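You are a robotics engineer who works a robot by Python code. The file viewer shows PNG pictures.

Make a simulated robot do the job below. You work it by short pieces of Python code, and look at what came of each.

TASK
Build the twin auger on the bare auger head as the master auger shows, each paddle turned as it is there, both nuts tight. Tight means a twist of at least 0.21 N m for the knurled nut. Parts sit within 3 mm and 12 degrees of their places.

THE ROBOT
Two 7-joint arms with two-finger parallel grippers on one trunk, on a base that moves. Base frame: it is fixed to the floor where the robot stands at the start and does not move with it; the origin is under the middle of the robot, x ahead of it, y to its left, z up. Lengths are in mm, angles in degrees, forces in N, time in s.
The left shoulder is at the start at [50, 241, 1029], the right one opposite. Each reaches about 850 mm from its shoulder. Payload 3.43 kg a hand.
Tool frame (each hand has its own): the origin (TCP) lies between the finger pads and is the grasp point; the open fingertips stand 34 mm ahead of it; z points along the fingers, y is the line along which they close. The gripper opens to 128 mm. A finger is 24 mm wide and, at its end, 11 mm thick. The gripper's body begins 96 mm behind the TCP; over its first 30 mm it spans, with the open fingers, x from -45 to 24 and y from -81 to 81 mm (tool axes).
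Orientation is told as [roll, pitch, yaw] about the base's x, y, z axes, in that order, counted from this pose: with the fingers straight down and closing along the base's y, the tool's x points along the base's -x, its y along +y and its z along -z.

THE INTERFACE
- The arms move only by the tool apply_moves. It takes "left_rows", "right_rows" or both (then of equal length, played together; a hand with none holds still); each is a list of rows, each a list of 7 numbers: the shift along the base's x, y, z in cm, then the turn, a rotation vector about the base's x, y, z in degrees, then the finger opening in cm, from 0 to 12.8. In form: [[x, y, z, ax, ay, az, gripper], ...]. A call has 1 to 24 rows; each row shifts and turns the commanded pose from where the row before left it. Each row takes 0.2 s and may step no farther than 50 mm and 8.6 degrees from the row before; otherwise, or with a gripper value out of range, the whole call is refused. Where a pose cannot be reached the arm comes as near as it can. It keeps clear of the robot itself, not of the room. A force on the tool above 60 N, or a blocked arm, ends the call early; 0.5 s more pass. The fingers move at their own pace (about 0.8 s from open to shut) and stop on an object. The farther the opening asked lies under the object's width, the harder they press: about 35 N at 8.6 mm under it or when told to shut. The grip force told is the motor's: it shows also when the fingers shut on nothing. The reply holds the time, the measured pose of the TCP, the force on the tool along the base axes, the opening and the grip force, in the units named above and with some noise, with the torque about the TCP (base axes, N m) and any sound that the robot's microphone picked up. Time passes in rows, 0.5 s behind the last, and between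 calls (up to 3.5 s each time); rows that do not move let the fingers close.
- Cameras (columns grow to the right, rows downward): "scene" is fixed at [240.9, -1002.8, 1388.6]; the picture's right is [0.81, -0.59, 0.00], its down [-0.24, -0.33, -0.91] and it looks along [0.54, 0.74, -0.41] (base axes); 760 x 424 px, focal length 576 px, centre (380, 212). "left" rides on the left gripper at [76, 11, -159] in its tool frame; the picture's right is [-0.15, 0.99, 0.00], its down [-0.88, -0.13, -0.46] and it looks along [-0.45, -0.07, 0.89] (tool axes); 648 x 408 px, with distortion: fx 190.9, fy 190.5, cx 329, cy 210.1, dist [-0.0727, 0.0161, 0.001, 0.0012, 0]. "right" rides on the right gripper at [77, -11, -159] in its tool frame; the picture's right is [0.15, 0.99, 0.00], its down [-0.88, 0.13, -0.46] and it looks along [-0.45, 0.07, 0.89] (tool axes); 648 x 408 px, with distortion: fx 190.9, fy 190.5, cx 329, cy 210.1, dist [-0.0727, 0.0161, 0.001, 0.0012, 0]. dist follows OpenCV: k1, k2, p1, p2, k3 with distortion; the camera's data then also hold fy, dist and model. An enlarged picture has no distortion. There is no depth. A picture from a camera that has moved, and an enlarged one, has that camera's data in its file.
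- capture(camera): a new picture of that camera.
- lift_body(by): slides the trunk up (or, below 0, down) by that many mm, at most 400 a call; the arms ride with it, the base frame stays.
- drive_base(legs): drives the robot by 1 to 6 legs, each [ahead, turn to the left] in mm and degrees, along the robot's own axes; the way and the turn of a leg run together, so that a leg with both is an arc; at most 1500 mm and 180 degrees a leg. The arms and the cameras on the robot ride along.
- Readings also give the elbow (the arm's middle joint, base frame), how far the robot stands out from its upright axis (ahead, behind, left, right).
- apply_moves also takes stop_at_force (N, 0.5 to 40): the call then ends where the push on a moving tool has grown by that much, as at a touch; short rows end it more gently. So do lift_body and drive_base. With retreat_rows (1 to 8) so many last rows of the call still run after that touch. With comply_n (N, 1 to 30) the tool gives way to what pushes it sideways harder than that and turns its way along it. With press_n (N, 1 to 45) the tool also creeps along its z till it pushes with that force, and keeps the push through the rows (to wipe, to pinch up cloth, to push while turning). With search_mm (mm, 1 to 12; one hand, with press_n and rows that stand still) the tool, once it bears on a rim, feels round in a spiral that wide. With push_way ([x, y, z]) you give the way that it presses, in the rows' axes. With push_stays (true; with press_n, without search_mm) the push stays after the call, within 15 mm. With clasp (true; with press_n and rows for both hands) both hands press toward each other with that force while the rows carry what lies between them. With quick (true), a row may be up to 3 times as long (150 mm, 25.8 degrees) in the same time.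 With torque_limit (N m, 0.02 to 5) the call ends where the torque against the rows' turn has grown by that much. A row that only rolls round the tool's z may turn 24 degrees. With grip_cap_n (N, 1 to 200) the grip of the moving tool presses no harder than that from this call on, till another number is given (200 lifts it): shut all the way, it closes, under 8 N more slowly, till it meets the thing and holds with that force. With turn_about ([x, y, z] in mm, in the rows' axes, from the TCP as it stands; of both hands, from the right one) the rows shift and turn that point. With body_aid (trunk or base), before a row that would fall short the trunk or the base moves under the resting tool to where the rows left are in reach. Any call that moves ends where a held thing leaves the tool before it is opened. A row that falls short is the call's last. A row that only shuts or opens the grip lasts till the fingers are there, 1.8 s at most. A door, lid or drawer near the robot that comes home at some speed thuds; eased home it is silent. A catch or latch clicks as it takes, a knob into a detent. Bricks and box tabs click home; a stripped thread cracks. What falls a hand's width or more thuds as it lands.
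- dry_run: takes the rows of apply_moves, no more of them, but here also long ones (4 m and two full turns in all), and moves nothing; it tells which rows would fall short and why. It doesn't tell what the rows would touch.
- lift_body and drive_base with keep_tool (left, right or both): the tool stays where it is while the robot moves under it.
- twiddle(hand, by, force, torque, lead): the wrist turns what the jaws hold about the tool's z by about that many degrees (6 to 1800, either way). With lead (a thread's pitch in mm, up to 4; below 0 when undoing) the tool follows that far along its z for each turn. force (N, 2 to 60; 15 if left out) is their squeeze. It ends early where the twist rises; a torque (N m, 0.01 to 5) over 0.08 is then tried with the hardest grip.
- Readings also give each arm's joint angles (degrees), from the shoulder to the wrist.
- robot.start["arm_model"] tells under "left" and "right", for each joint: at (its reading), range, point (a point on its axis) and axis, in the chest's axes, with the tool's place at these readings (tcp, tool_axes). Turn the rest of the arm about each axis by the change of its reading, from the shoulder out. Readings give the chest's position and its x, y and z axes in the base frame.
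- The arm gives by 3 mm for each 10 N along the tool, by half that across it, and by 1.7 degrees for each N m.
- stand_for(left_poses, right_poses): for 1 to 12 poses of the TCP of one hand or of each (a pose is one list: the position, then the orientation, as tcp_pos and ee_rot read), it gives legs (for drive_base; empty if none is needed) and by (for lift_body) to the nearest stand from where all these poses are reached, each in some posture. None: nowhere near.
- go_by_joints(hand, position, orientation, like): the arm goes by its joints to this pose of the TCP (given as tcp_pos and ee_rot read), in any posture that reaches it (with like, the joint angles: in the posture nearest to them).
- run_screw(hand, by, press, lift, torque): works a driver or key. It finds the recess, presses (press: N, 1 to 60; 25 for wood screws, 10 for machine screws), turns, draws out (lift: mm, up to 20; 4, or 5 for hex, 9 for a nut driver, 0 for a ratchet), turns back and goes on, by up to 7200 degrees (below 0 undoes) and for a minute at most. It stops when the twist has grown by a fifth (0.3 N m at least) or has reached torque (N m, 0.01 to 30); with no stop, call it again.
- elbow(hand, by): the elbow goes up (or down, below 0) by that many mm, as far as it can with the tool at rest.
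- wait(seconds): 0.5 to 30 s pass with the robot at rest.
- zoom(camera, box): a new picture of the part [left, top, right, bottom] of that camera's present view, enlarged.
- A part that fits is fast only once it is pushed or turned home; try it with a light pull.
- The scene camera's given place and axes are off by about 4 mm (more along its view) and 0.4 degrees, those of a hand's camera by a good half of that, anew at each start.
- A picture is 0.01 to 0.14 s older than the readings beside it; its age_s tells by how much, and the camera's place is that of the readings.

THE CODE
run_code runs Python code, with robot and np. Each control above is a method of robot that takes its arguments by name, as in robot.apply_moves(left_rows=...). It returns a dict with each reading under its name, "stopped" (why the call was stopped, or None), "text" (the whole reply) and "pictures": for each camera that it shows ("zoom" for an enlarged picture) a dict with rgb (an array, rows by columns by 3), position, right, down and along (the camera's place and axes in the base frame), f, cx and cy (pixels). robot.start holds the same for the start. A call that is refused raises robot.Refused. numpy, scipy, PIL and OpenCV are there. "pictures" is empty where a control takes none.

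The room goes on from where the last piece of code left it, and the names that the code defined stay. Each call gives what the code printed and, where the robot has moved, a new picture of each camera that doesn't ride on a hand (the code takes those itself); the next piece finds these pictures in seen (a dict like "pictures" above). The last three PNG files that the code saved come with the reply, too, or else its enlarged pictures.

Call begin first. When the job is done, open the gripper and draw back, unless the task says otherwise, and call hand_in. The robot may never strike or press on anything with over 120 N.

Request:
begin()

```text
The code runs in /workdir/runs/start0.
t: 0.0
left_tcp_pos: [361.5, 86.9, 1181.1]
left_ee_rot: [-0.1, 0.0, 0.0]
left_contact_force: [-0.5, 0.3, 0.1]
left_wrist_torque: [-0.02, 0.02, 0.01]
left_finger_gap: 127.8
left_gripper_force: 0.1
left_joint angles: [145.2, 17.1, -96.9, 70.4, -41.1, 115.2, -118.5]
left_elbow: [223.2, 311.3, 1276.3]
right_tcp_pos: [288.3, -235.4, 1153.9]
right_ee_rot: [-0.1, -0.1, 0.2]
right_contact_force: [0.6, -1.0, -0.5]
right_wrist_torque: [-0.03, -0.01, 0.01]
right_finger_gap: 127.7
right_gripper_force: 0.0
right_joint angles: [-5.8, 140.4, 51.0, 97.5, -30.5, 108.9, -134.4]
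right_elbow: [88.6, -427.4, 1276.2]
trunk travel left (down, up): [-200.0, 201.0]
robot x, y, heading: [-1.6, -1.5, 0.0]
stands out: [409.0, 280.0, 379.0, 501.0]
chest position: [-0.5, 0.2, 1027.6]
chest axes: [[1.0, 0.0, 0.0], [0.0, 1.0, 0.0], [0.0, 0.0, 1.0]]
at 0 s; pictures: scene
```

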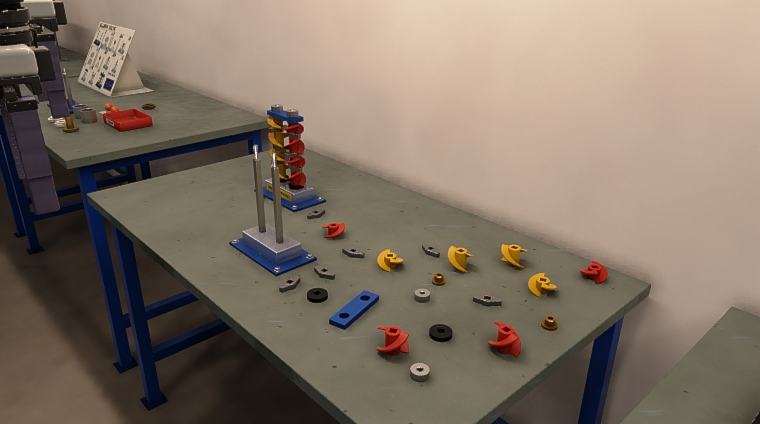

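```python
from PIL import Image
import json
print(robot.start.keys())
print(robot.start['arm_model'])
def save(p,name): Image.fromarray(p['rgb']).save(name)
r=robot.zoom(camera='scene',box=[230,90,370,230]); save(r['pictures']['zoom'],'a.png')
print({k:v for k,v in r['pictures']['zoom'].items() if k!='rgb'}, r['pictures']['zoom']['rgb'].shape)
r=robot.zoom(camera='scene',box=[220,195,450,350]); save(r['pictures']['zoom'],'b.png')
r=robot.zoom(camera='scene',box=[360,225,630,400]); save(r['pictures']['zoom'],'c.png')
```

```text
dict_keys(['stopped', 'text', 't', 'left_tcp_pos', 'left_ee_rot', 'left_contact_force', 'left_wrist_torque', 'left_finger_gap', 'left_gripper_force', 'left_joint angles', 'left_elbow', 'right_tcp_pos', 'right_ee_rot', 'right_contact_force', 'right_wrist_torque', 'right_finger_gap', 'right_gripper_force', 'right_joint angles', 'right_elbow', 'trunk travel left (down, up)', 'robot x, y, heading', 'stands out', 'chest position', 'chest axes', 'pictures', 'arm_model'])
{'left': {'at': [145.24, 17.07, -96.88, 70.36, -41.1, 115.16, -118.54], 'range': [[-66.0, 170.0], [-23.0, 147.0], [-147.0, 147.0], [2.0, 144.0], [-164.0, 164.0], [-115.0, 115.0], [-172.0, 172.0]], 'point': [[50.0, 176.8, 0.0], [50.0, 241.2, 0.0], [100.7, 268.5, 73.0], [224.3, 313.2, 246.9], [274.3, 248.8, 301.3], [362.5, 86.6, 388.1], [362.5, 86.6, 333.1]], 'axis': [[0.0, -1.0, 0.0], [-0.8215, 0.0, 0.5702], [-0.5451, -0.2936, -0.7853], [0.7956, 0.1145, -0.595], [-0.4324, 0.7951, -0.4252], [0.8785, 0.4778, 0.0], [-0.0001, 0.0, 1.0]], 'slides': [False, False, False, False, False, False, False], 'tcp': [362.5, 86.6, 152.1], 'tool_axes': [[-1.0, 0.0, -0.0001], [0.0, 1.0, 0.0], [0.0001, 0.0, -1.0]]}, 'right': {'at': [-5.79, 140.41, 50.96, 97.54, -30.49, 108.93, -134.42], 'range': [[-66.0, 170.0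], [-23.0, 147.0], [-147.0, 147.0], [2.0, 144.0], [-164.0, 164.0], [-115.0, 115.0], [-172.0, 172.0]], 'point': [[50.0, -176.7, 0.0], [50.0, -241.1, 0.0], [57.2, -300.4, 71.3], [87.6, -426.7, 246.3], [154.4, -372.8, 293.8], [289.1, -234.7, 360.0], [289.2, -234.8, 305.0]], 'axis': [[0.0, -1.0, 0.0], [-0.9949, 0.0, 0.1008], [0.0777, -0.6372, 0.7667], [-0.7323, 0.4854, 0.4777], [0.6605, 0.677, 0.3246], [-0.7151, 0.699, -0.0026], [0.002, -0.0016, -1.0]], 'slides': [False, False, False, False, False, False, False], 'tcp': [289.6, -235.1, 124.0], 'tool_axes': [[-1.0, -0.0012, -0.002], [-0.0012, 1.0, -0.0016], [0.002, -0.0016, -1.0]]}}
{'position': array([  240.9, -1002.8,  1388.6]), 'right': array([ 0.8056, -0.5925,  0.    ]), 'down': array([-0.2406, -0.3271, -0.9138]), 'along': array([ 0.5414,  0.7362, -0.4061]), 'f': 1743.2, 'cx': 622.3, 'cy': 369.5, 'age_s': 0.092} (424, 760, 3)
at 0 s; pictures: a.png, b.png, c.png
```

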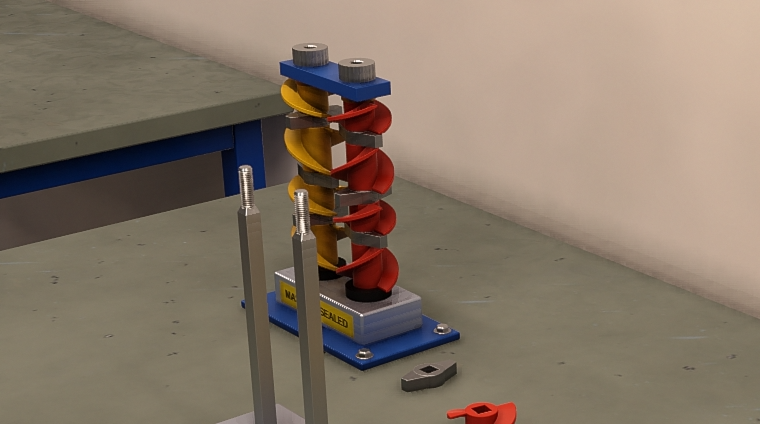

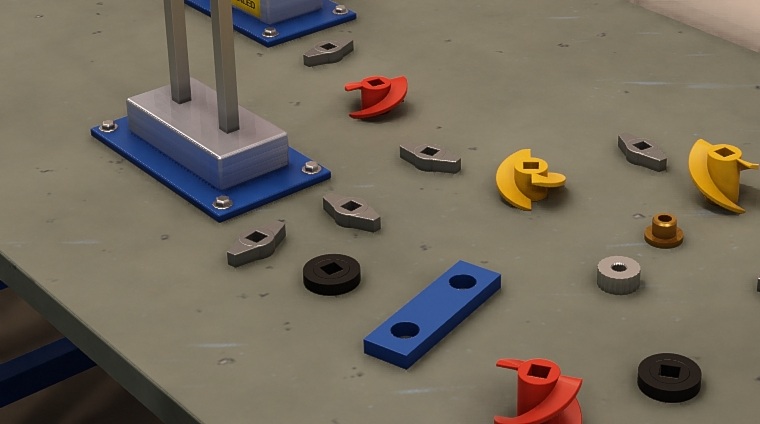

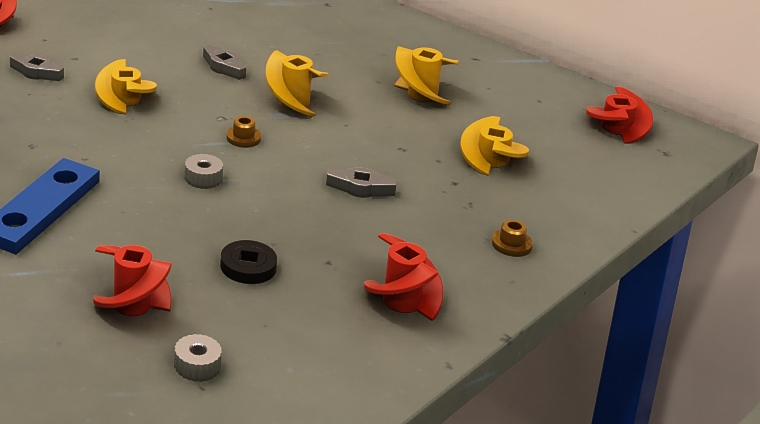

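```python
def up(p,k=2):
    im=Image.fromarray(p['rgb']); return im.resize((im.width*k,im.height*k),Image.LANCZOS)
r=robot.zoom(camera='scene',box=[230,95,340,160]); up(r['pictures']['zoom']).save('a.png'); print(r['pictures']['zoom']['f'])
r=robot.zoom(camera='scene',box=[230,145,340,210]); up(r['pictures']['zoom']).save('b.png')
r=robot.zoom(camera='scene',box=[50,15,190,100]); up(r['pictures']['zoom']).save('c.png')
```

```text
3754.6
at 0 s; pictures: a.png, b.png, c.png
```

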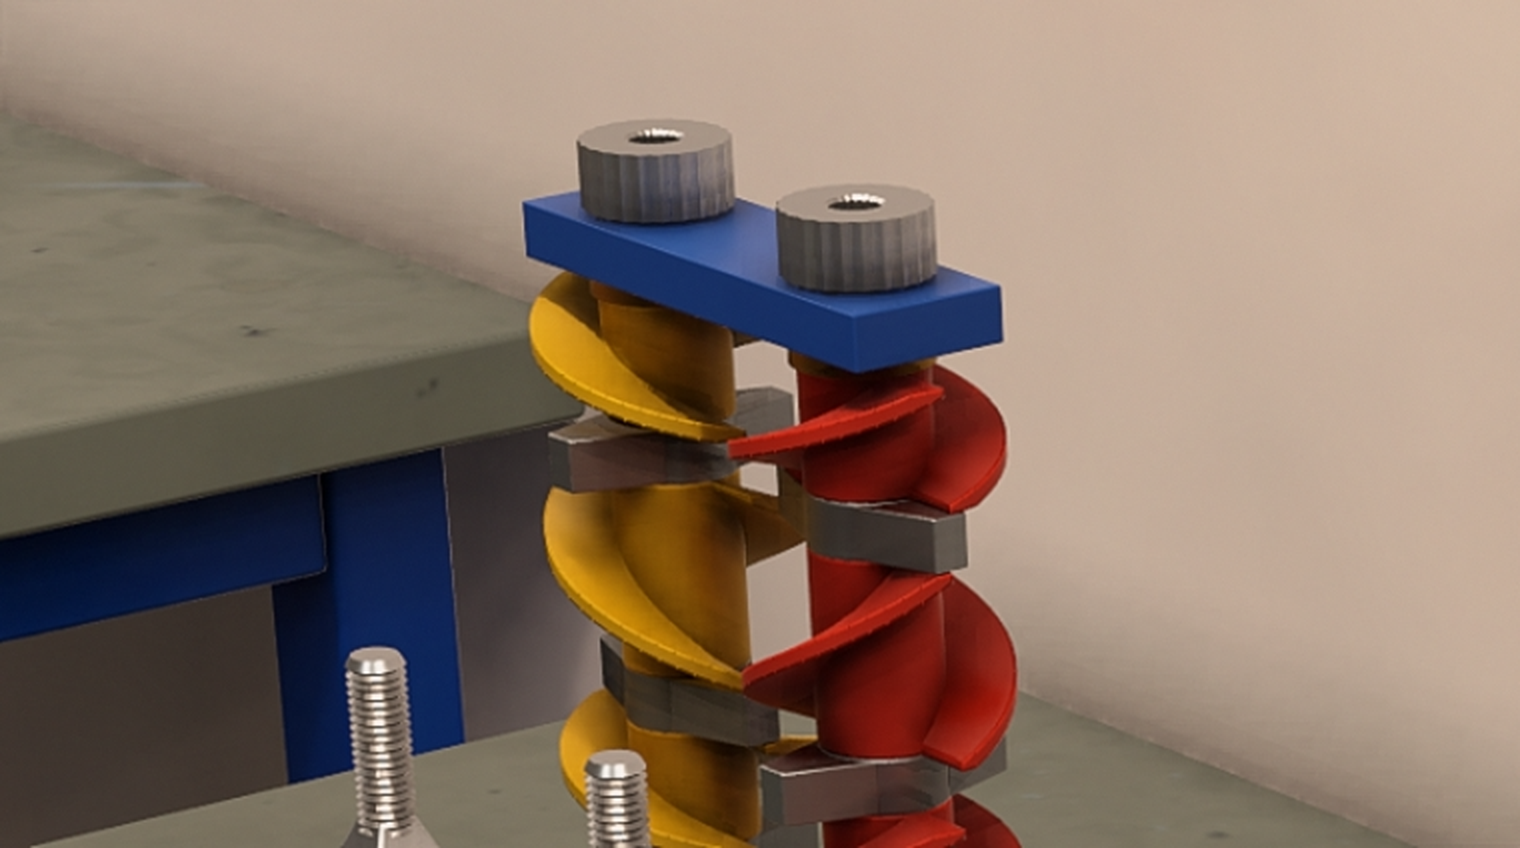

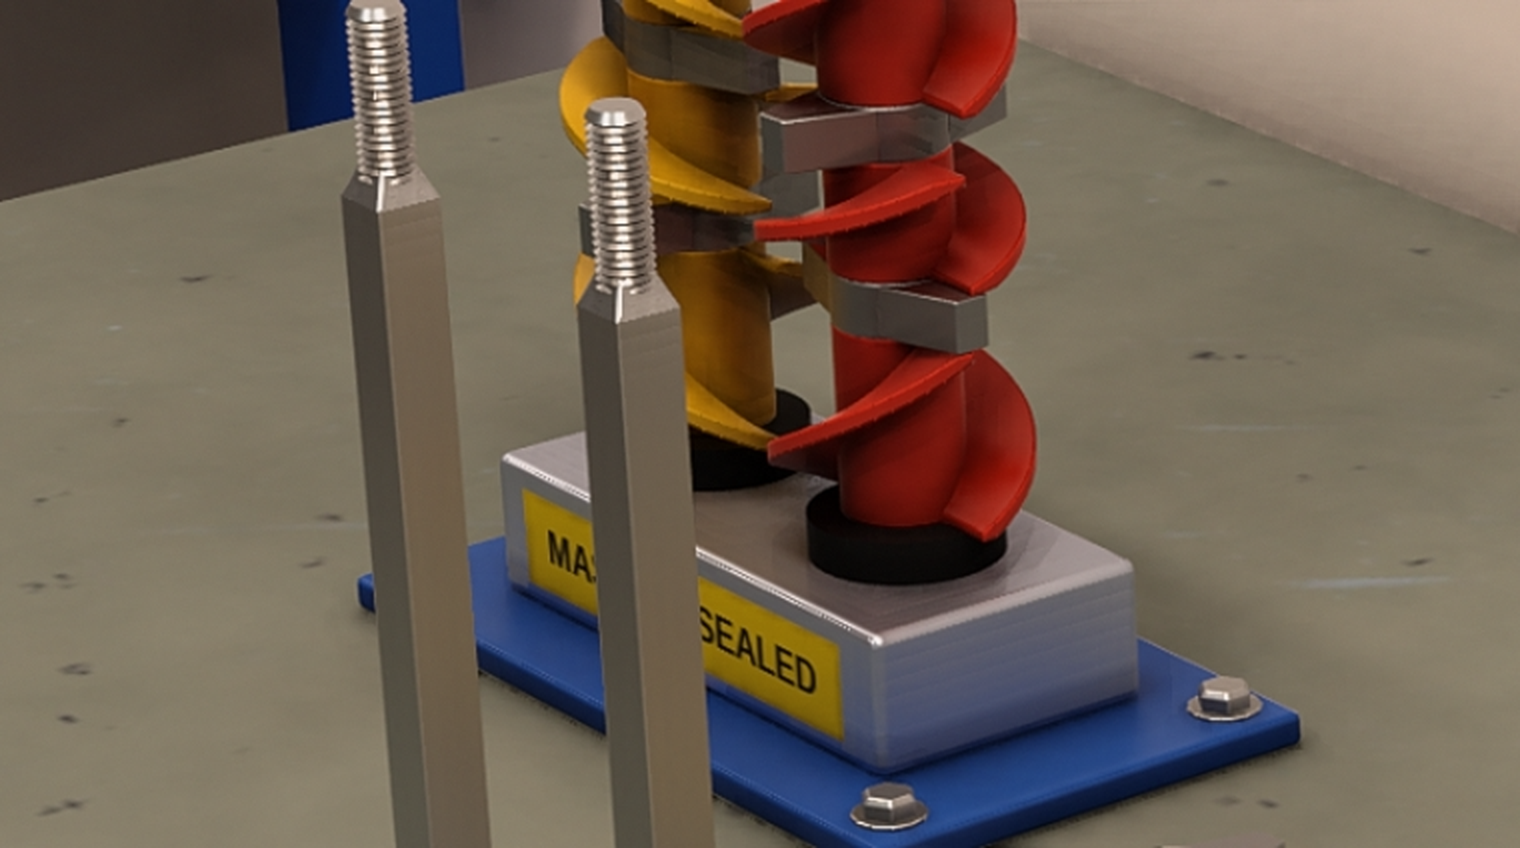

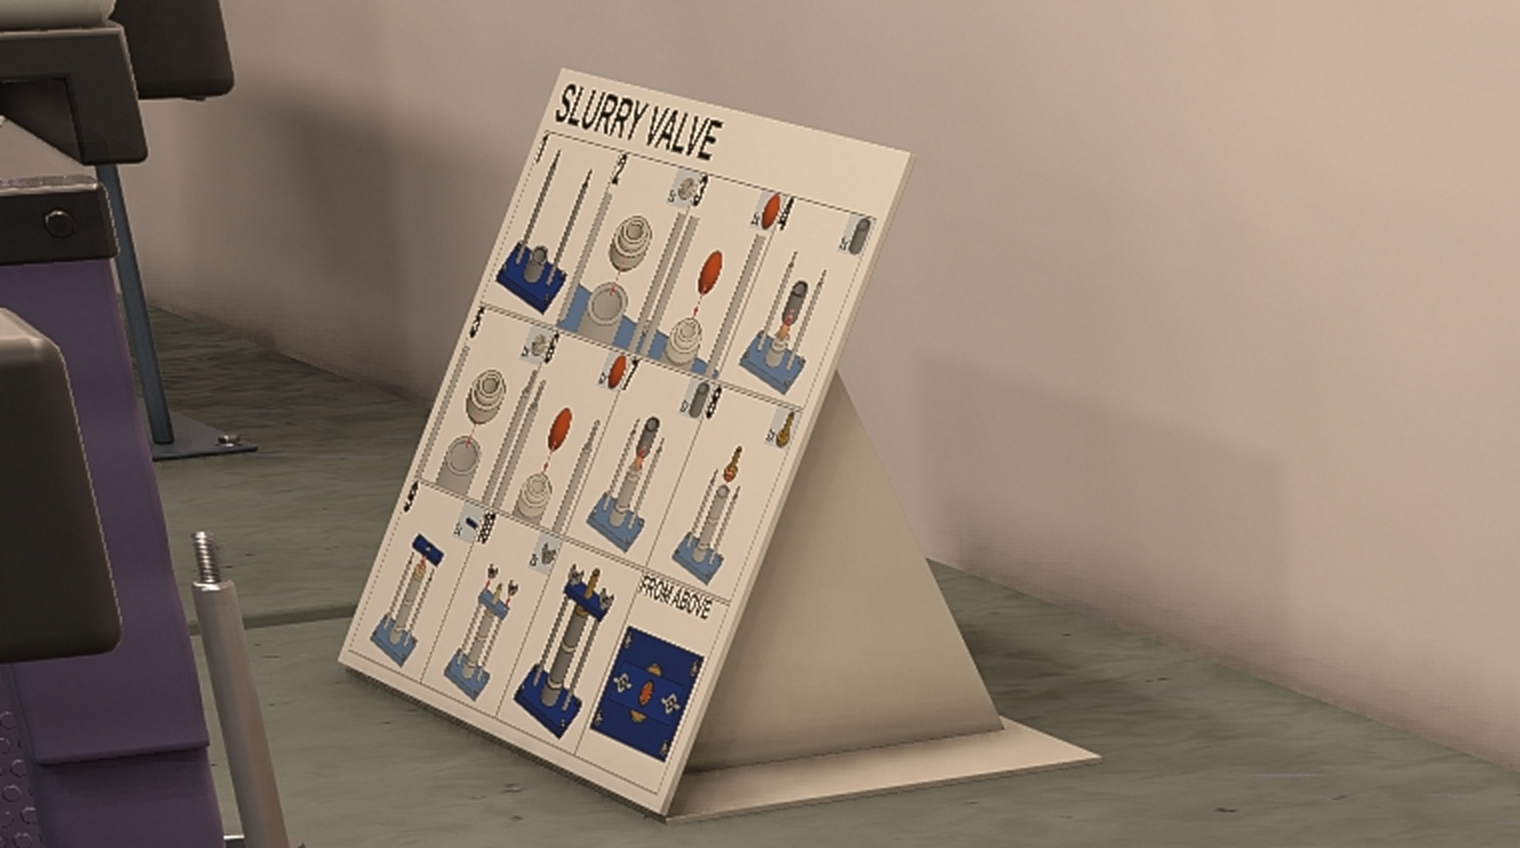

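```python
import cv2
from scipy.spatial.transform import Rotation as Rot
np.set_printoptions(precision=2,suppress=True,linewidth=150)
pl=robot.capture(camera='left'); pr=robot.capture(camera='right')
print(pl['text'])
PL0=pl['pictures']['left']; PR0=pr['pictures']['right']
print({k:v for k,v in PL0.items() if k!='rgb'})
up(PL0).save('a.png'); up(PR0).save('b.png')
S0=robot.start['pictures']['scene']
def ray(p,u,v):
    if 'dist' in p and p['dist'] is not None:
        K=np.array([[p['f'],0,p['cx']],[0,p.get('fy',p['f']),p['cy']],[0,0,1]])
        xy=cv2.undistortPointsIter(np.array([[[u,v]]],float),K,np.array(p['dist'],float),None,None,(cv2.TERM_CRITERIA_COUNT|cv2.TERM_CRITERIA_EPS,100,1e-9))[0,0]
    else: xy=np.array([(u-p['cx'])/p['f'],(v-p['cy'])/p.get('fy',p['f'])])
    d=np.array(p['along'])+xy[0]*np.array(p['right'])+xy[1]*np.array(p['down'])
    return np.array(p['position'],float),d/np.linalg.norm(d)
def onz(p,u,v,z):
    o,d=ray(p,u,v); return o+d*(z-o[2])/d[2]
def proj(p,X):
    X=np.atleast_2d(np.array(X,float))-np.array(p['position'])
    c=np.c_[X@np.array(p['right']),X@np.array(p['down']),X@np.array(p['along'])]
    x=c[:,0]/c[:,2]; y=c[:,1]/c[:,2]
    if 'dist' in p and p['dist'] is not None:
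        k1,k2,p1,p2,k3=p['dist']; r2=x*x+y*y; rad=1+k1*r2+k2*r2**2+k3*r2**3
        x,y=x*rad+2*p1*x*y+p2*(r2+2*x*x), y*rad+p1*(r2+2*y*y)+2*p2*x*y
    return np.c_[p['cx']+p['f']*x,p['cy']+p.get('fy',p['f'])*y]
def tri(obs):
    A=np.zeros((3,3));b=np.zeros(3);rs=[ray(*o) for o in obs]
    for o,d in rs:
        M=np.eye(3)-np.outer(d,d);A+=M;b+=M@o
    X=np.linalg.solve(A,b)
    return X,[round(float(np.linalg.norm(np.cross(X-o,d))),1) for o,d in rs]
```

```text
taken
{'position': array([ 283.1,   98.5, 1340.8]), 'right': array([ 0.15,  0.99, -0.  ]), 'down': array([ 0.88, -0.13,  0.46]), 'along': array([ 0.45, -0.07, -0.89]), 'f': 190.9, 'cx': 329.0, 'cy': 210.1, 'fy': 190.5, 'dist': array([-0.07,  0.02,  0.  ,  0.  ,  0.  ]), 'model': 'radial', 'age_s': 0.12}
at 0 s; pictures: a.png, b.png
```

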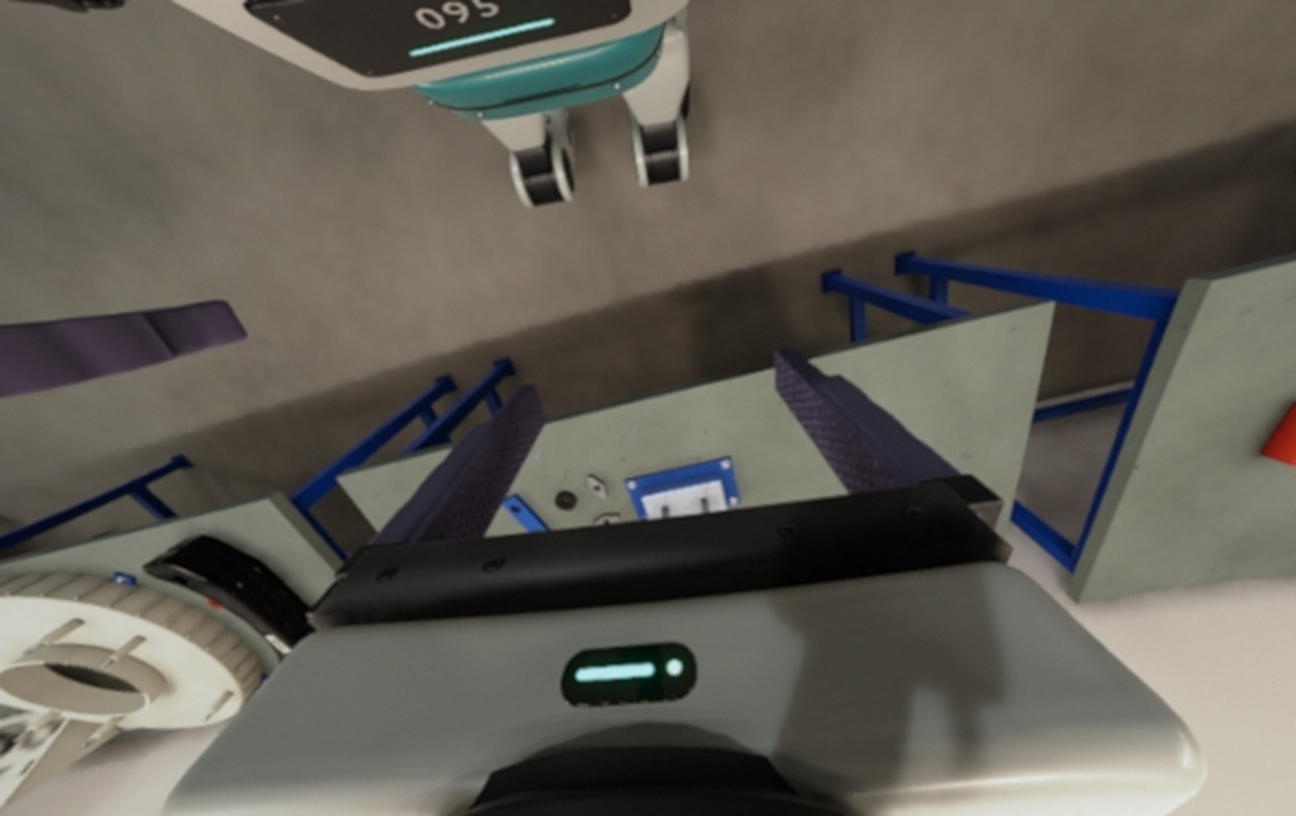

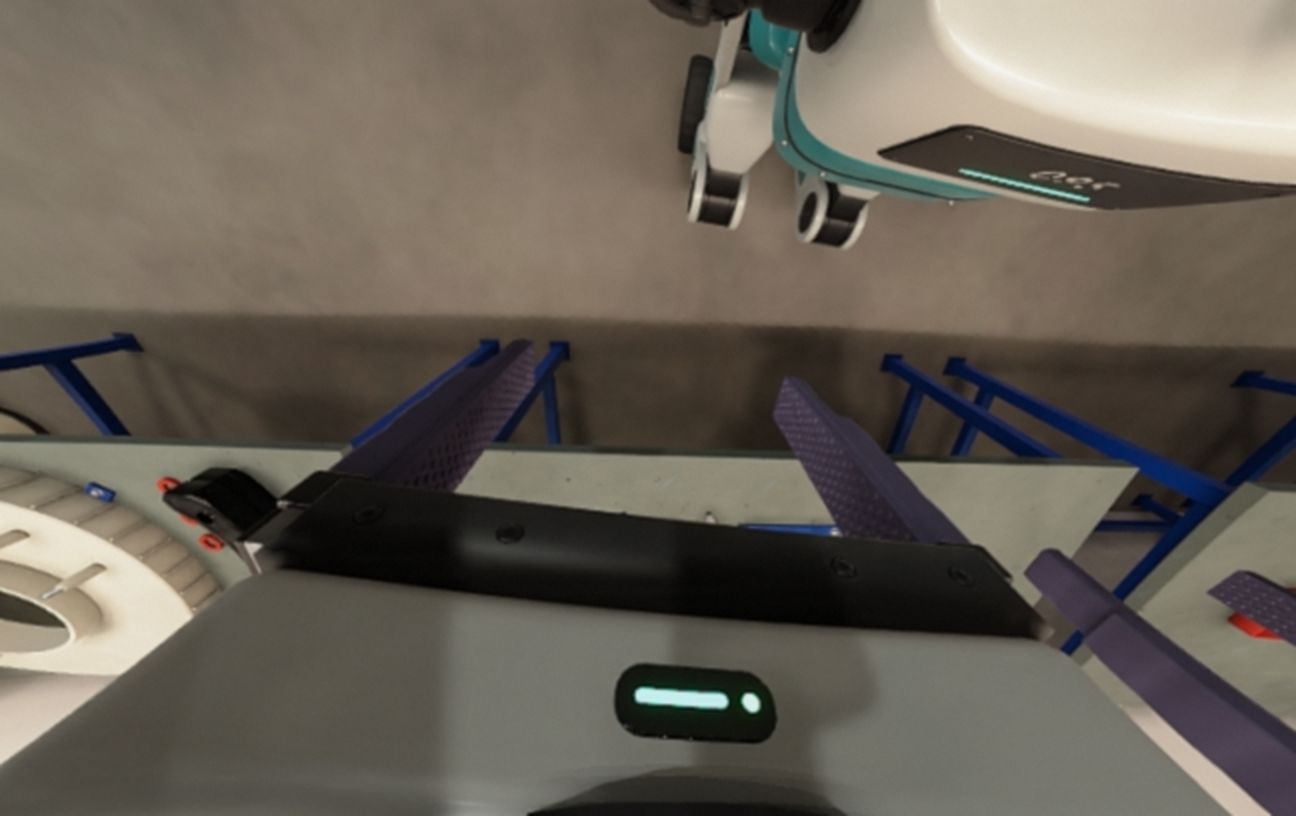

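```python
print(tri([(PL0,366,228.5),(S0,230,242)]))
print(tri([(PL0,313,239),(S0,277,273)]))
print(tri([(PL0,527,151.5),(S0,88,194)]))
print(tri([(PL0,283,250),(S0,317,293)]))
```

```text
(array([666.09, 173.22, 775.08]), [4.9, 4.9])
(array([687.23, -20.77, 773.1 ]), [6.9, 6.9])
(array([460.25, 672.66, 783.17]), [5.2, 5.2])
(array([ 715.86, -141.58,  776.16]), [4.2, 4.2])
at 0 s; pictures: none, as the robot has not moved
```

```python
px=dict(pad1=(316,215),redS1=(334,234),pad2=(353,254),pad3=(324,274),pad4=(289,286),blk1=(317,297),yelS1=(390,265),pad5=(431,252),yelL1=(460,265),yelL2=(513,261),yelS2=(542,289),redS2=(594,276),bush1=(439,282),nut1=(422,298),bridge=(354,311),pad6=(487,302),blk2=(441,335),redL1=(393,348),redL2=(505,347),bush2=(549,326),nut2=(420,375),
 T1=(88,194),T2=(651,284),T3=(300,150),T4=(350,424),T5=(478,424),hc1=(230,244),hc2=(277,276),hc3=(317,260),mc1=(292,211),mc2=(326,202))
for k,(u,v) in px.items(): print(k,onz(S0,u,v,770))
for z in (790,800,810,820): print(z,onz(S0,262,231,z),onz(S0,280,241,z))
```

```text
pad1 [919.29 202.25 770.  ]
redS1 [897.09  78.7  770.  ]
pad2 [876.87 -34.39 770.  ]
pad3 [776.84 -72.67 770.  ]
pad4 [693.53 -72.01 770.  ]
blk1 [ 718.47 -142.15  770.  ]
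yelS1 [ 913.76 -124.83  770.  ]
pad5 [1026.08 -132.11  770.  ]
yelL1 [1037.38 -215.76  770.  ]
yelL2 [1144.8  -272.27  770.  ]
yelS2 [1102.57 -387.31  770.  ]
redS2 [1232.89 -418.51  770.  ]
bush1 [ 952.17 -242.52  770.  ]
nut1 [ 884.13 -268.53  770.  ]
bridge [ 750.07 -226.67  770.  ]
pad6 [ 977.31 -354.98  770.  ]
blk2 [ 832.75 -382.    770.  ]
redL1 [ 740.89 -360.8   770.  ]
redL2 [ 898.88 -473.55  770.  ]
bush2 [1010.38 -478.64  770.  ]
nut2 [ 733.32 -442.33  770.  ]
T1 [470.7  712.79 770.  ]
T2 [1299.54 -507.92  770.  ]
T3 [1156.42  713.8   770.  ]
T4 [ 583.07 -464.21  770.  ]
T5 [ 732.29 -573.96  770.  ]
hc1 [671.56 178.37 770.  ]
hc2 [692.32 -20.93 770.  ]
hc3 [796.47 -10.36 770.  ]
mc1 [881.13 262.43 770.  ]
mc2 [985.97 261.38 770.  ]
790 [746.26 159.19 790.  ] [756.33  86.34 790.  ]
800 [737.81 139.78 800.  ] [747.72  68.14 800.  ]
810 [729.37 120.37 810.  ] [739.11  49.95 810.  ]
820 [720.93 100.96 820.  ] [730.5   31.75 820.  ]
at 0 s; pictures: none, as the robot has not moved
```

```python
import time
R0=np.diag([-1.,1,-1])
def rpy2R(r): return Rot.from_euler('xyz',r,degrees=True).as_matrix()@R0
def R2rpy(R): return Rot.from_matrix(R@R0.T).as_euler('xyz',degrees=True)
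def Rz(a): return Rot.from_euler('z',a,degrees=True).as_matrix()
def Ry(a): return Rot.from_euler('y',a,degrees=True).as_matrix()
def Rx(a): return Rot.from_euler('x',a,degrees=True).as_matrix()
def TR(az,tilt,flip=True):
    # fingers point toward azimuth az, tilted from straight down by tilt; flip: camera on the upper side
    R=Rz(az)@Ry(-tilt)@R0
    return R@Rz(180) if flip else R
ST=dict(robot.start)
def upd(r):
    for k,v in r.items():
        if k!='pictures': ST[k]=v
    return r
def pose(h): return np.array(ST[h+'_tcp_pos'],float),rpy2R(ST[h+'_ee_rot'])
for P in ([1233,-418,790],[1145,-272,790],[920,202,790],[1010,-478,790]):
  for tilt in (0,45,60):
    ps=[P+list(R2rpy(TR(0,tilt)))]
    r=robot.stand_for(right_poses=ps)
    print(P,tilt,r['text'])
print(onz(S0,732,307,770),onz(S0,625,424,770))
```

```text
[1233, -418, 790] 0 legs: None
by: None
[1233, -418, 790] 45 legs: [[0.0, -45.0], [530.3, 0.0], [0.0, 105.0]]
by: -100.0
[1233, -418, 790] 60 legs: [[0.0, -38.7], [480.2, 0.0], [0.0, 68.7]]
by: -100.0
[1145, -272, 790] 0 legs: [[0.0, -38.7], [480.2, 0.0], [0.0, 128.7]]
by: 0.0
[1145, -272, 790] 45 legs: [[0.0, -11.3], [382.4, 0.0], [0.0, 26.3]]
by: 0.0
[1145, -272, 790] 60 legs: [[375.0, 0.0], [0.0, 15.0]]
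by: 0.0
[920, 202, 790] 0 legs: [[0.0, 36.9], [375.0, 0.0], [0.0, -6.9]]
by: 0.0
[920, 202, 790] 45 legs: [[0.0, 36.9], [375.0, 0.0], [0.0, -36.9]]
by: 0.0
[920, 202, 790] 60 legs: [[0.0, 26.6], [335.4, 0.0], [0.0, -26.6]]
by: 0.0
[1010, -478, 790] 0 legs: [[0.0, -31.0], [437.3, 0.0], [0.0, 61.0]]
by: 0.0
[1010, -478, 790] 45 legs: [[375.0, 0.0]]
by: 0.0
[1010, -478, 790] 60 legs: [[0.0, -26.6], [335.4, 0.0], [0.0, 26.6]]
by: 0.0
[1345.37 -647.49  770.  ] [ 903.66 -700.    770.  ]
at 0 s; pictures: scene
```

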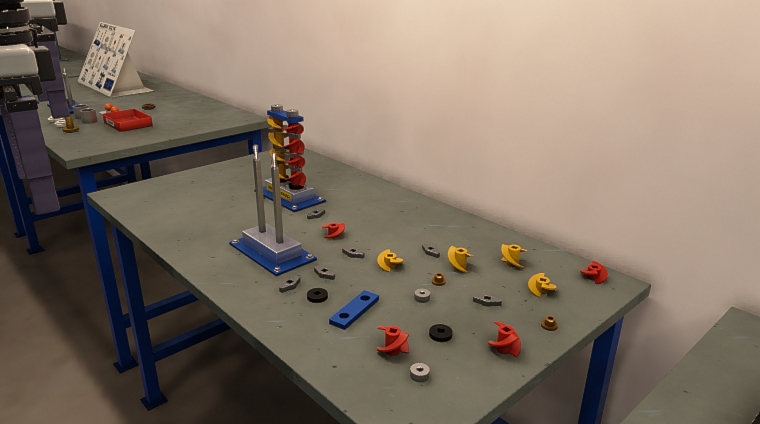

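```python
from scipy.optimize import least_squares
AM=robot.start['arm_model']
def fk_local(h,q,allpts=False):
    m=AM[h]; R=np.eye(3); t=np.zeros(3); pts=[]
    for i in range(7):
        a=np.array(m['axis'][i]); a=a/np.linalg.norm(a); p=np.array(m['point'][i])
        pts.append(R@p+t)
        Ri=Rot.from_rotvec(a*np.radians(q[i]-m['at'][i])).as_matrix()
        t=R@(p-Ri@p)+t; R=R@Ri
    P=R@np.array(m['tcp'])+t; Rt=R@np.array(m['tool_axes']).T
    return (P,Rt,np.array(pts)) if allpts else (P,Rt)
def chest(): return np.array(ST['chest position'],float),np.array(ST['chest axes'],float).T
def ik(h,P,R,q0=None,ch=None,w=0.02,margin=3):
    c,C=ch if ch is not None else chest()
    Pl=C.T@(np.array(P)-c); Rl=C.T@R
    rg=np.array(AM[h]['range']); lo=rg[:,0]+margin; hi=rg[:,1]-margin
    q0=np.clip(np.array(ST[h+'_joint angles'] if q0 is None else q0,float),lo+1e-3,hi-1e-3)
    def f(q):
        p,r=fk_local(h,q); return np.r_[p-Pl,Rot.from_matrix(r@Rl.T).as_rotvec()*300,w*(q-q0)]
    s=least_squares(f,q0,bounds=(lo,hi),max_nfev=60)
    e=f(s.x); return s.x,np.linalg.norm(e[:3]),np.degrees(np.linalg.norm(e[3:6])/300)
for h in ('left','right'):
    print(fk_local(h,[0,0,0,2,0,0,0],True))
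def rows_to(P0,Ra,P1,Rb,g,step=40,astep=7.5):
    d=np.array(P1,float)-P0; rv=Rot.from_matrix(Rb@Ra.T).as_rotvec(degrees=True)
    n=int(max(1,np.ceil(np.linalg.norm(d)/step),np.ceil(np.linalg.norm(rv)/astep)))
    return [list(d/n/10)+list(rv/n)+[g/10] for _ in range(n)]
r=robot.dry_run(left_rows=[[10,0,0,0,0,0,12.8]]); print(r['text'])
```

```text
(array([  68.58,  241.26, -846.38]), array([[-1.  , -0.  ,  0.03],
       [-0.  ,  1.  , -0.  ],
       [-0.03, -0.  , -1.  ]]), array([[  50.  ,  176.8 ,    0.  ],
       [  50.  ,  241.2 ,    0.  ],
       [  49.97,  241.21,  -92.98],
       [  69.99,  241.25, -310.04],
       [  53.37,  241.22, -406.63],
       [  60.4 ,  241.25, -610.53],
       [  62.31,  241.26, -665.49]]))
(array([  68.81, -241.08, -846.4 ]), array([[-1.  ,  0.  ,  0.03],
       [ 0.  ,  1.  , -0.  ],
       [-0.03, -0.  , -1.  ]]), array([[  50.  , -176.7 ,    0.  ],
       [  50.  , -241.1 ,    0.  ],
       [  49.98, -241.07,  -93.02],
       [  70.03, -241.1 , -310.04],
       [  53.37, -241.04, -406.71],
       [  60.51, -241.07, -610.54],
       [  62.45, -241.07, -665.51]]))
every row is in reach
at 0 s; pictures: scene
```

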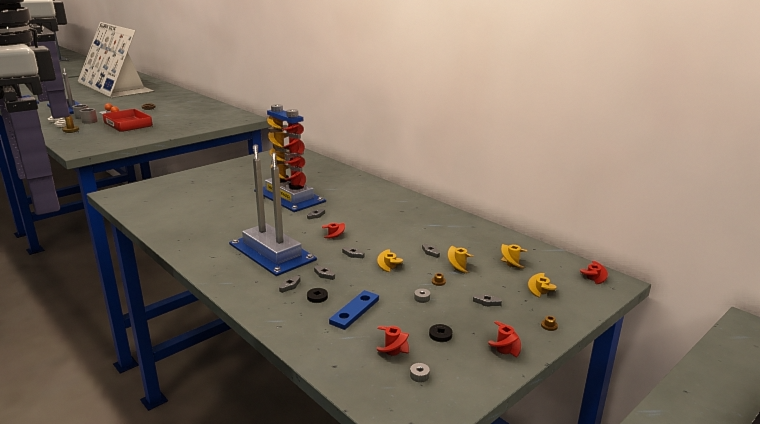

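```python
rng=np.random.default_rng(0)
def ik_all(h,P,R,ch=None,n=25):
    rg=np.array(AM[h]['range']); sols=[]
    for i in range(n):
        q0=rng.uniform(rg[:,0],rg[:,1])
        q,e,a=ik(h,P,R,q0,ch,w=0.002)
        if e<1 and a<0.5:
            mg=np.min(np.minimum(q-rg[:,0],rg[:,1]-q)); sols.append((mg,q))
    sols.sort(key=lambda s:-s[0]); return sols
for h,P,az in (('right',[550,-200,1000],0),('right',[550,50,1000],30),('left',[550,200,1000],0)):
  for flip in (True,False):
    s=ik_all(h,P,TR(az,45,flip),n=12)
    print(h,P,flip,len(s))
    for mg,q in s[:5]: print('   ',round(mg),q.round(0),fk_local(h,q,True)[2][3].round(0))
```

```text
right [550, -200, 1000] True 6
    27 [ 101.   48.  -76.  114. -115.   88.   64.] [ 265. -460.   46.]
    9 [-36. 138.  52. 114. -98.  58.  73.] [ 203. -435.  188.]
    8 [-35. 139.  50. 114. -97.  57.  73.] [ 201. -433.  192.]
    7 [  74.   37.  -42.  114. -131.  108.   51.] [ 302. -415.  -55.]
    4 [-30. 143.  43. 114. -94.  51.  74.] [ 190. -418.  214.]
right [550, -200, 1000] False 5
    29 [ 128.   48. -109.  115.   75.  -71.   70.] [ 229. -458.  133.]
    15 [  83.   43.  -54.  115.   56. -100.   57.] [ 289. -439.  -17.]
    13 [-47. 134.  65. 114.  77. -67.  71.] [ 221. -453.  150.]
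    4 [  71.   34.  -38.  114. -135.  111. -132.] [ 306. -402.  -69.]
    3 [  70.   32.  -36.  115.   44. -112.   46.] [ 308. -396.  -76.]
right [550, 50, 1000] True 3
    36 [  97.   17.  -72.   97. -116.   79.   50.] [ 350. -312.   41.]
    26 [ 137.   12. -121.   97.  -83.   39.   57.] [ 266. -288.  218.]
    12 [  72.    0.  -41.   97. -143.  103.   31.] [ 349. -229.  -82.]
right [550, 50, 1000] False 6
    42 [106.  19. -83.  97.  71. -71.  54.] [ 338. -321.   83.]
    42 [105.  19. -83.  97.  71. -71.  53.] [ 339. -321.   82.]
    41 [ 118.   18.  -98.   97. -100.   59. -123.] [ 316. -321.  139.]
    32 [ 132.   14. -115.   97.   92.  -45.   58.] [ 281. -301.  199.]
    13 [ 147.    4. -134.   97.  -66.   27. -129.] [ 230. -249.  253.]
left [550, 200, 1000] True 4
    30 [ 110.   49.  -86.  114. -112.   83.   66.] [254. 463.  74.]
    30 [ 113.   49.  -90.  114. -110.   81.   67.] [250. 463.  84.]
    30 [ 128.   48. -109.  114.   75.  -70. -110.] [229. 457. 134.]
    3 [-29. 144.  41. 114. -93.  49.  74.] [187. 413. 220.]
left [550, 200, 1000] False 8
    26 [ 99.  48. -74. 114.  64. -89.  63.] [268. 459.  41.]
    4 [-30. 143.  44. 114.  85. -52.  74.] [191. 419. 212.]
    3 [ -29.  144.   41.  114.  -93.   49. -106.] [187. 413. 220.]
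    3 [ -29.  144.   41.  114.  -93.   49. -106.] [187. 413. 220.]
    3 [ 155.   32. -144.  114.  -90.   44. -106.] [178. 396. 237.]
at 0 s; pictures: none, as the robot has not moved
```

```python
def brief(r,hs=('left','right')):
    s='t %.1f stop=%s'%(r['t'],r['stopped'])
    for h in hs:
        s+='\n %s P %s rot %s F %s T %s gap %.1f gf %.1f q %s'%(h[0],r[h+'_tcp_pos'],r[h+'_ee_rot'],r[h+'_contact_force'],r[h+'_wrist_torque'],r[h+'_finger_gap'],r[h+'_gripper_force'],np.round(r[h+'_joint angles']).astype(int).tolist())
    print(s)
def gbj(h,P,R,like=None):
    kw=dict(hand=h,position=[float(x) for x in P],orientation=[float(x) for x in R2rpy(R)])
    if like is not None: kw['like']=[float(x) for x in like]
    return upd(robot.go_by_joints(**kw))
r=gbj('right',[560,-260,1130],TR(0,60),[110,48,-86,114,-110,80,64]); print(r['text'])
```

```text
Traceback (most recent call last):
  File "code9", line 11, in <module>
    r=gbj('right',[560,-260,1130],TR(0,60),[110,48,-86,114,-110,80,64]); print(r['text'])
  File "code9", line 10, in gbj
    return upd(robot.go_by_joints(**kw))
               ~~~~~~~~~~~~~~~~~~^^^^^^
Refused: it found no way there; nothing moved
at 0 s; pictures: scene
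```

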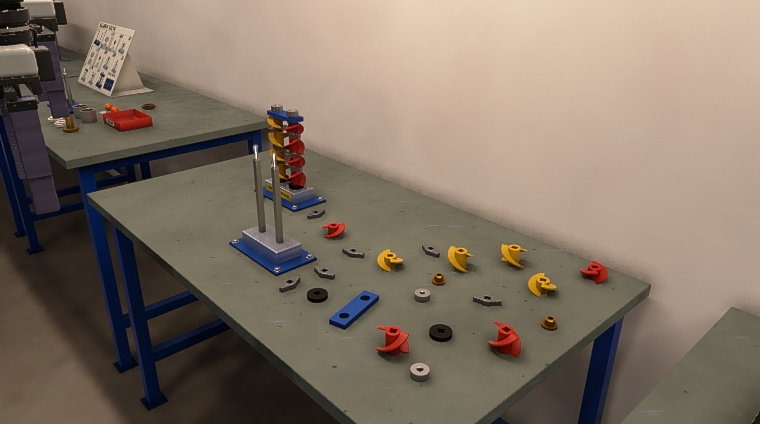

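```python
q0=np.array(ST['right_joint angles'])
for P in ([560,-260,1130],[600,-300,1050],[450,-500,1100]):
    s=ik_all('right',P,TR(0,60),n=20); print(P)
    for mg,q in s[:8]: print('   ',round(mg),q.round(0),fk_local('right',q,True)[2][3].round(0))
q1=np.array([110,48,-86,114,-110,80,64.])
for a in np.linspace(0,1,7):
    p,R=fk_local('right',q0+(q1-q0)*a); print((p+chest()[0]).round(0),R[:,2])
```

```text
[560, -260, 1130]
    33 [ 119.   57.  -82.  111. -112.   79.   55.] [ 211. -490.   93.]
    32 [ 113.   56.  -74.  111. -114.   83.   54.] [ 221. -488.   79.]
    31 [ 139.   56. -106.  111.   74.  -69. -121.] [ 178. -488.  138.]
    25 [ 101.   53.  -59.  111.   61.  -90. -130.] [ 244. -479.   48.]
    13 [ 157.   50. -130.  111.   81.  -57. -118.] [ 143. -470.  188.]
    12 [  84.   43.  -36.  111. -130.  103.   41.] [ 286. -444.   -7.]
    8 [-11. 139.  32. 111. -91.  43.  63.] [ 112. -435.  235.]
    7 [-10. 140.  32. 111. -91.  43.  63.] [ 111. -433.  237.]
[600, -300, 1050]
    33 [  80.   57.  -49.  111. -129.   80.   44.] [ 231. -493.  -20.]
    33 [ 104.   63.  -81.  111. -122.   69.   52.] [ 203. -508.   42.]
    33 [  87.   60.  -59.  111.   54.  -76. -133.] [ 220. -501.    1.]
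    33 [  93.   61.  -66.  111.   56.  -74. -131.] [ 214. -504.   16.]
    33 [  98.   62.  -73.  111.   57.  -71. -129.] [ 209. -507.   28.]
    27 [  68.   49.  -33.  111.   45.  -88. -143.] [ 252. -469.  -62.]
    12 [ 147.   56. -135.  111.   67.  -48. -115.] [ 162. -489.  150.]
    10 [ -19.  137.   24.  111. -109.   33.   73.] [ 144. -447.  213.]
[450, -500, 1100]
    33 [-10.  80.  58. 111. -97.  80.  13.] [  55. -550.  -36.]
    33 [-16.  81.  63. 111. -97.  79.  14.] [  50. -550.  -32.]
    33 [-17.  81.  64. 111. -97.  79.  14.] [  50. -550.  -32.]
    33 [ 69. 106. -36. 111. -84.  60.  14.] [ -12. -543.   42.]
    33 [ 82. 102. -45. 111. -87.  65.  14.] [   2. -547.   21.]
    33 [126.  98. -82. 111. -93.  73.  14.] [  29. -551.  -12.]
    28 [142.  98. -97. 111. -94.  76.  14.] [  37. -551.  -20.]
    8 [162.  -5. 114. 111. -93. -64.  77.] [ 156. -232.  292.]
[ 289. -235. 1152.] [ 0. -0. -1.]
[ 311. -359. 1138.] [ 0.23  0.09 -0.97]
[ 336. -437. 1079.] [ 0.35  0.17 -0.92]
[ 391. -438. 1010.] [ 0.41  0.24 -0.88]
[ 462. -372.  973.] [ 0.45  0.25 -0.86]
[ 520. -272.  977.] [ 0.54  0.18 -0.82]
[ 550. -177. 1005.] [ 0.71  0.06 -0.7 ]
at 0 s; pictures: none, as the robot has not moved
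```

```python
for P,like in (([420,-500,1130],[30,110,10,111,-84,60,0]),([420,-500,1130],[82,100,-45,111,-87,65,14]),([560,-260,1130],[113,56,-74,111,-114,83,54])):
    try:
        r=gbj('right',P,TR(0,55),like); brief(r,['right'])
    except robot.Refused as e: print('ref',e)
print(r['text'])
```

```text
t 3.3 stop=None
 r P [419.6, -499.3, 1129.2] rot [-0.1, 55.1, -179.7] F [0.3, -0.4, 0.3] T [0.01, 0.02, 0.0] gap 127.7 gf 0.1 q [45, 124, -21, 108, -61, 54, 4]
t 3.7 stop=None
 r P [419.6, -499.1, 1129.4] rot [0.0, 55.0, -179.6] F [-0.3, -0.2, 0.7] T [-0.02, -0.02, 0.0] gap 127.7 gf 0.1 q [45, 124, -21, 108, -61, 54, 4]
ref it found no way there; nothing moved
t: 3.7
left_tcp_pos: [361.5, 86.9, 1181.1]
left_ee_rot: [-0.1, 0.0, 0.0]
left_contact_force: [0.2, -1.2, 0.5]
left_wrist_torque: [-0.01, 0.0, 0.02]
left_finger_gap: 127.8
left_gripper_force: 0.0
left_joint angles: [145.2, 17.2, -96.9, 70.6, -41.1, 115.0, -118.5]
left_elbow: [222.8, 313.7, 1276.5]
right_tcp_pos: [419.6, -499.1, 1129.4]
right_ee_rot: [0.0, 55.0, -179.6]
right_contact_force: [-0.3, -0.2, 0.7]
right_wrist_torque: [-0.02, -0.02, 0.0]
right_finger_gap: 127.7
right_gripper_force: 0.1
right_joint angles: [45.3, 123.7, -20.9, 107.6, -61.1, 53.5, 4.2]
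right_elbow: [-54.9, -503.5, 1160.0]
trunk travel left (down, up): [-200.0, 201.0]
robot x, y, heading: [-1.6, -1.5, 0.0]
stands out: [455.0, 280.0, 380.0, 582.0]
chest position: [-0.6, 0.3, 1030.2]
chest axes: [[1.0, 0.0, 0.0], [0.0, 1.0, 0.0], [0.0, 0.0, 1.0]]
at 4 s; pictures: scene
```

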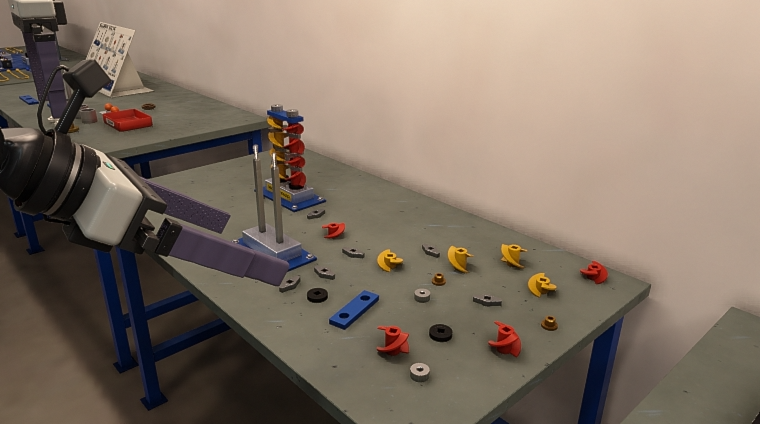

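```python
r=robot.zoom(camera='scene',box=[0,50,320,310]); Z=r['pictures']['zoom']; 
def drawpts(p,pts,k=2,col=(0,255,0),im=None):
    im=np.array(up(p,k)) if im is None else im
    for u,v in proj(p,pts): cv2.circle(im,(int(round((u+.5)*k-.5)),int(round((v+.5)*k-.5))),2,col,-1)
    return im
P,R=pose('right')
pts=[P+R@np.array([x,y,z]) for x in (-12,12) for y in (-75,-64,64,75) for z in (34,0,-50,-96)]+[P+R@np.array([77,-11,-159])]
Image.fromarray(drawpts(Z,pts)).save('a.png')
r=upd(robot.elbow(hand='right',by=-120)); brief(r,['right']); print(r['right_elbow'])
p=robot.capture(camera='right')['pictures']['right']; up(p).save('b.png')
```

```text
t 5.9 stop=None
 r P [419.5, -500.0, 1129.9] rot [0.0, 55.1, -179.9] F [-0.4, -0.4, -0.2] T [-0.06, -0.02, 0.02] gap 127.7 gf 0.0 q [86, 96, -36, 107, -87, 83, 14]
[28.0, -551.9, 1042.8]
at 6 s; pictures: scene, a.png, b.png
```

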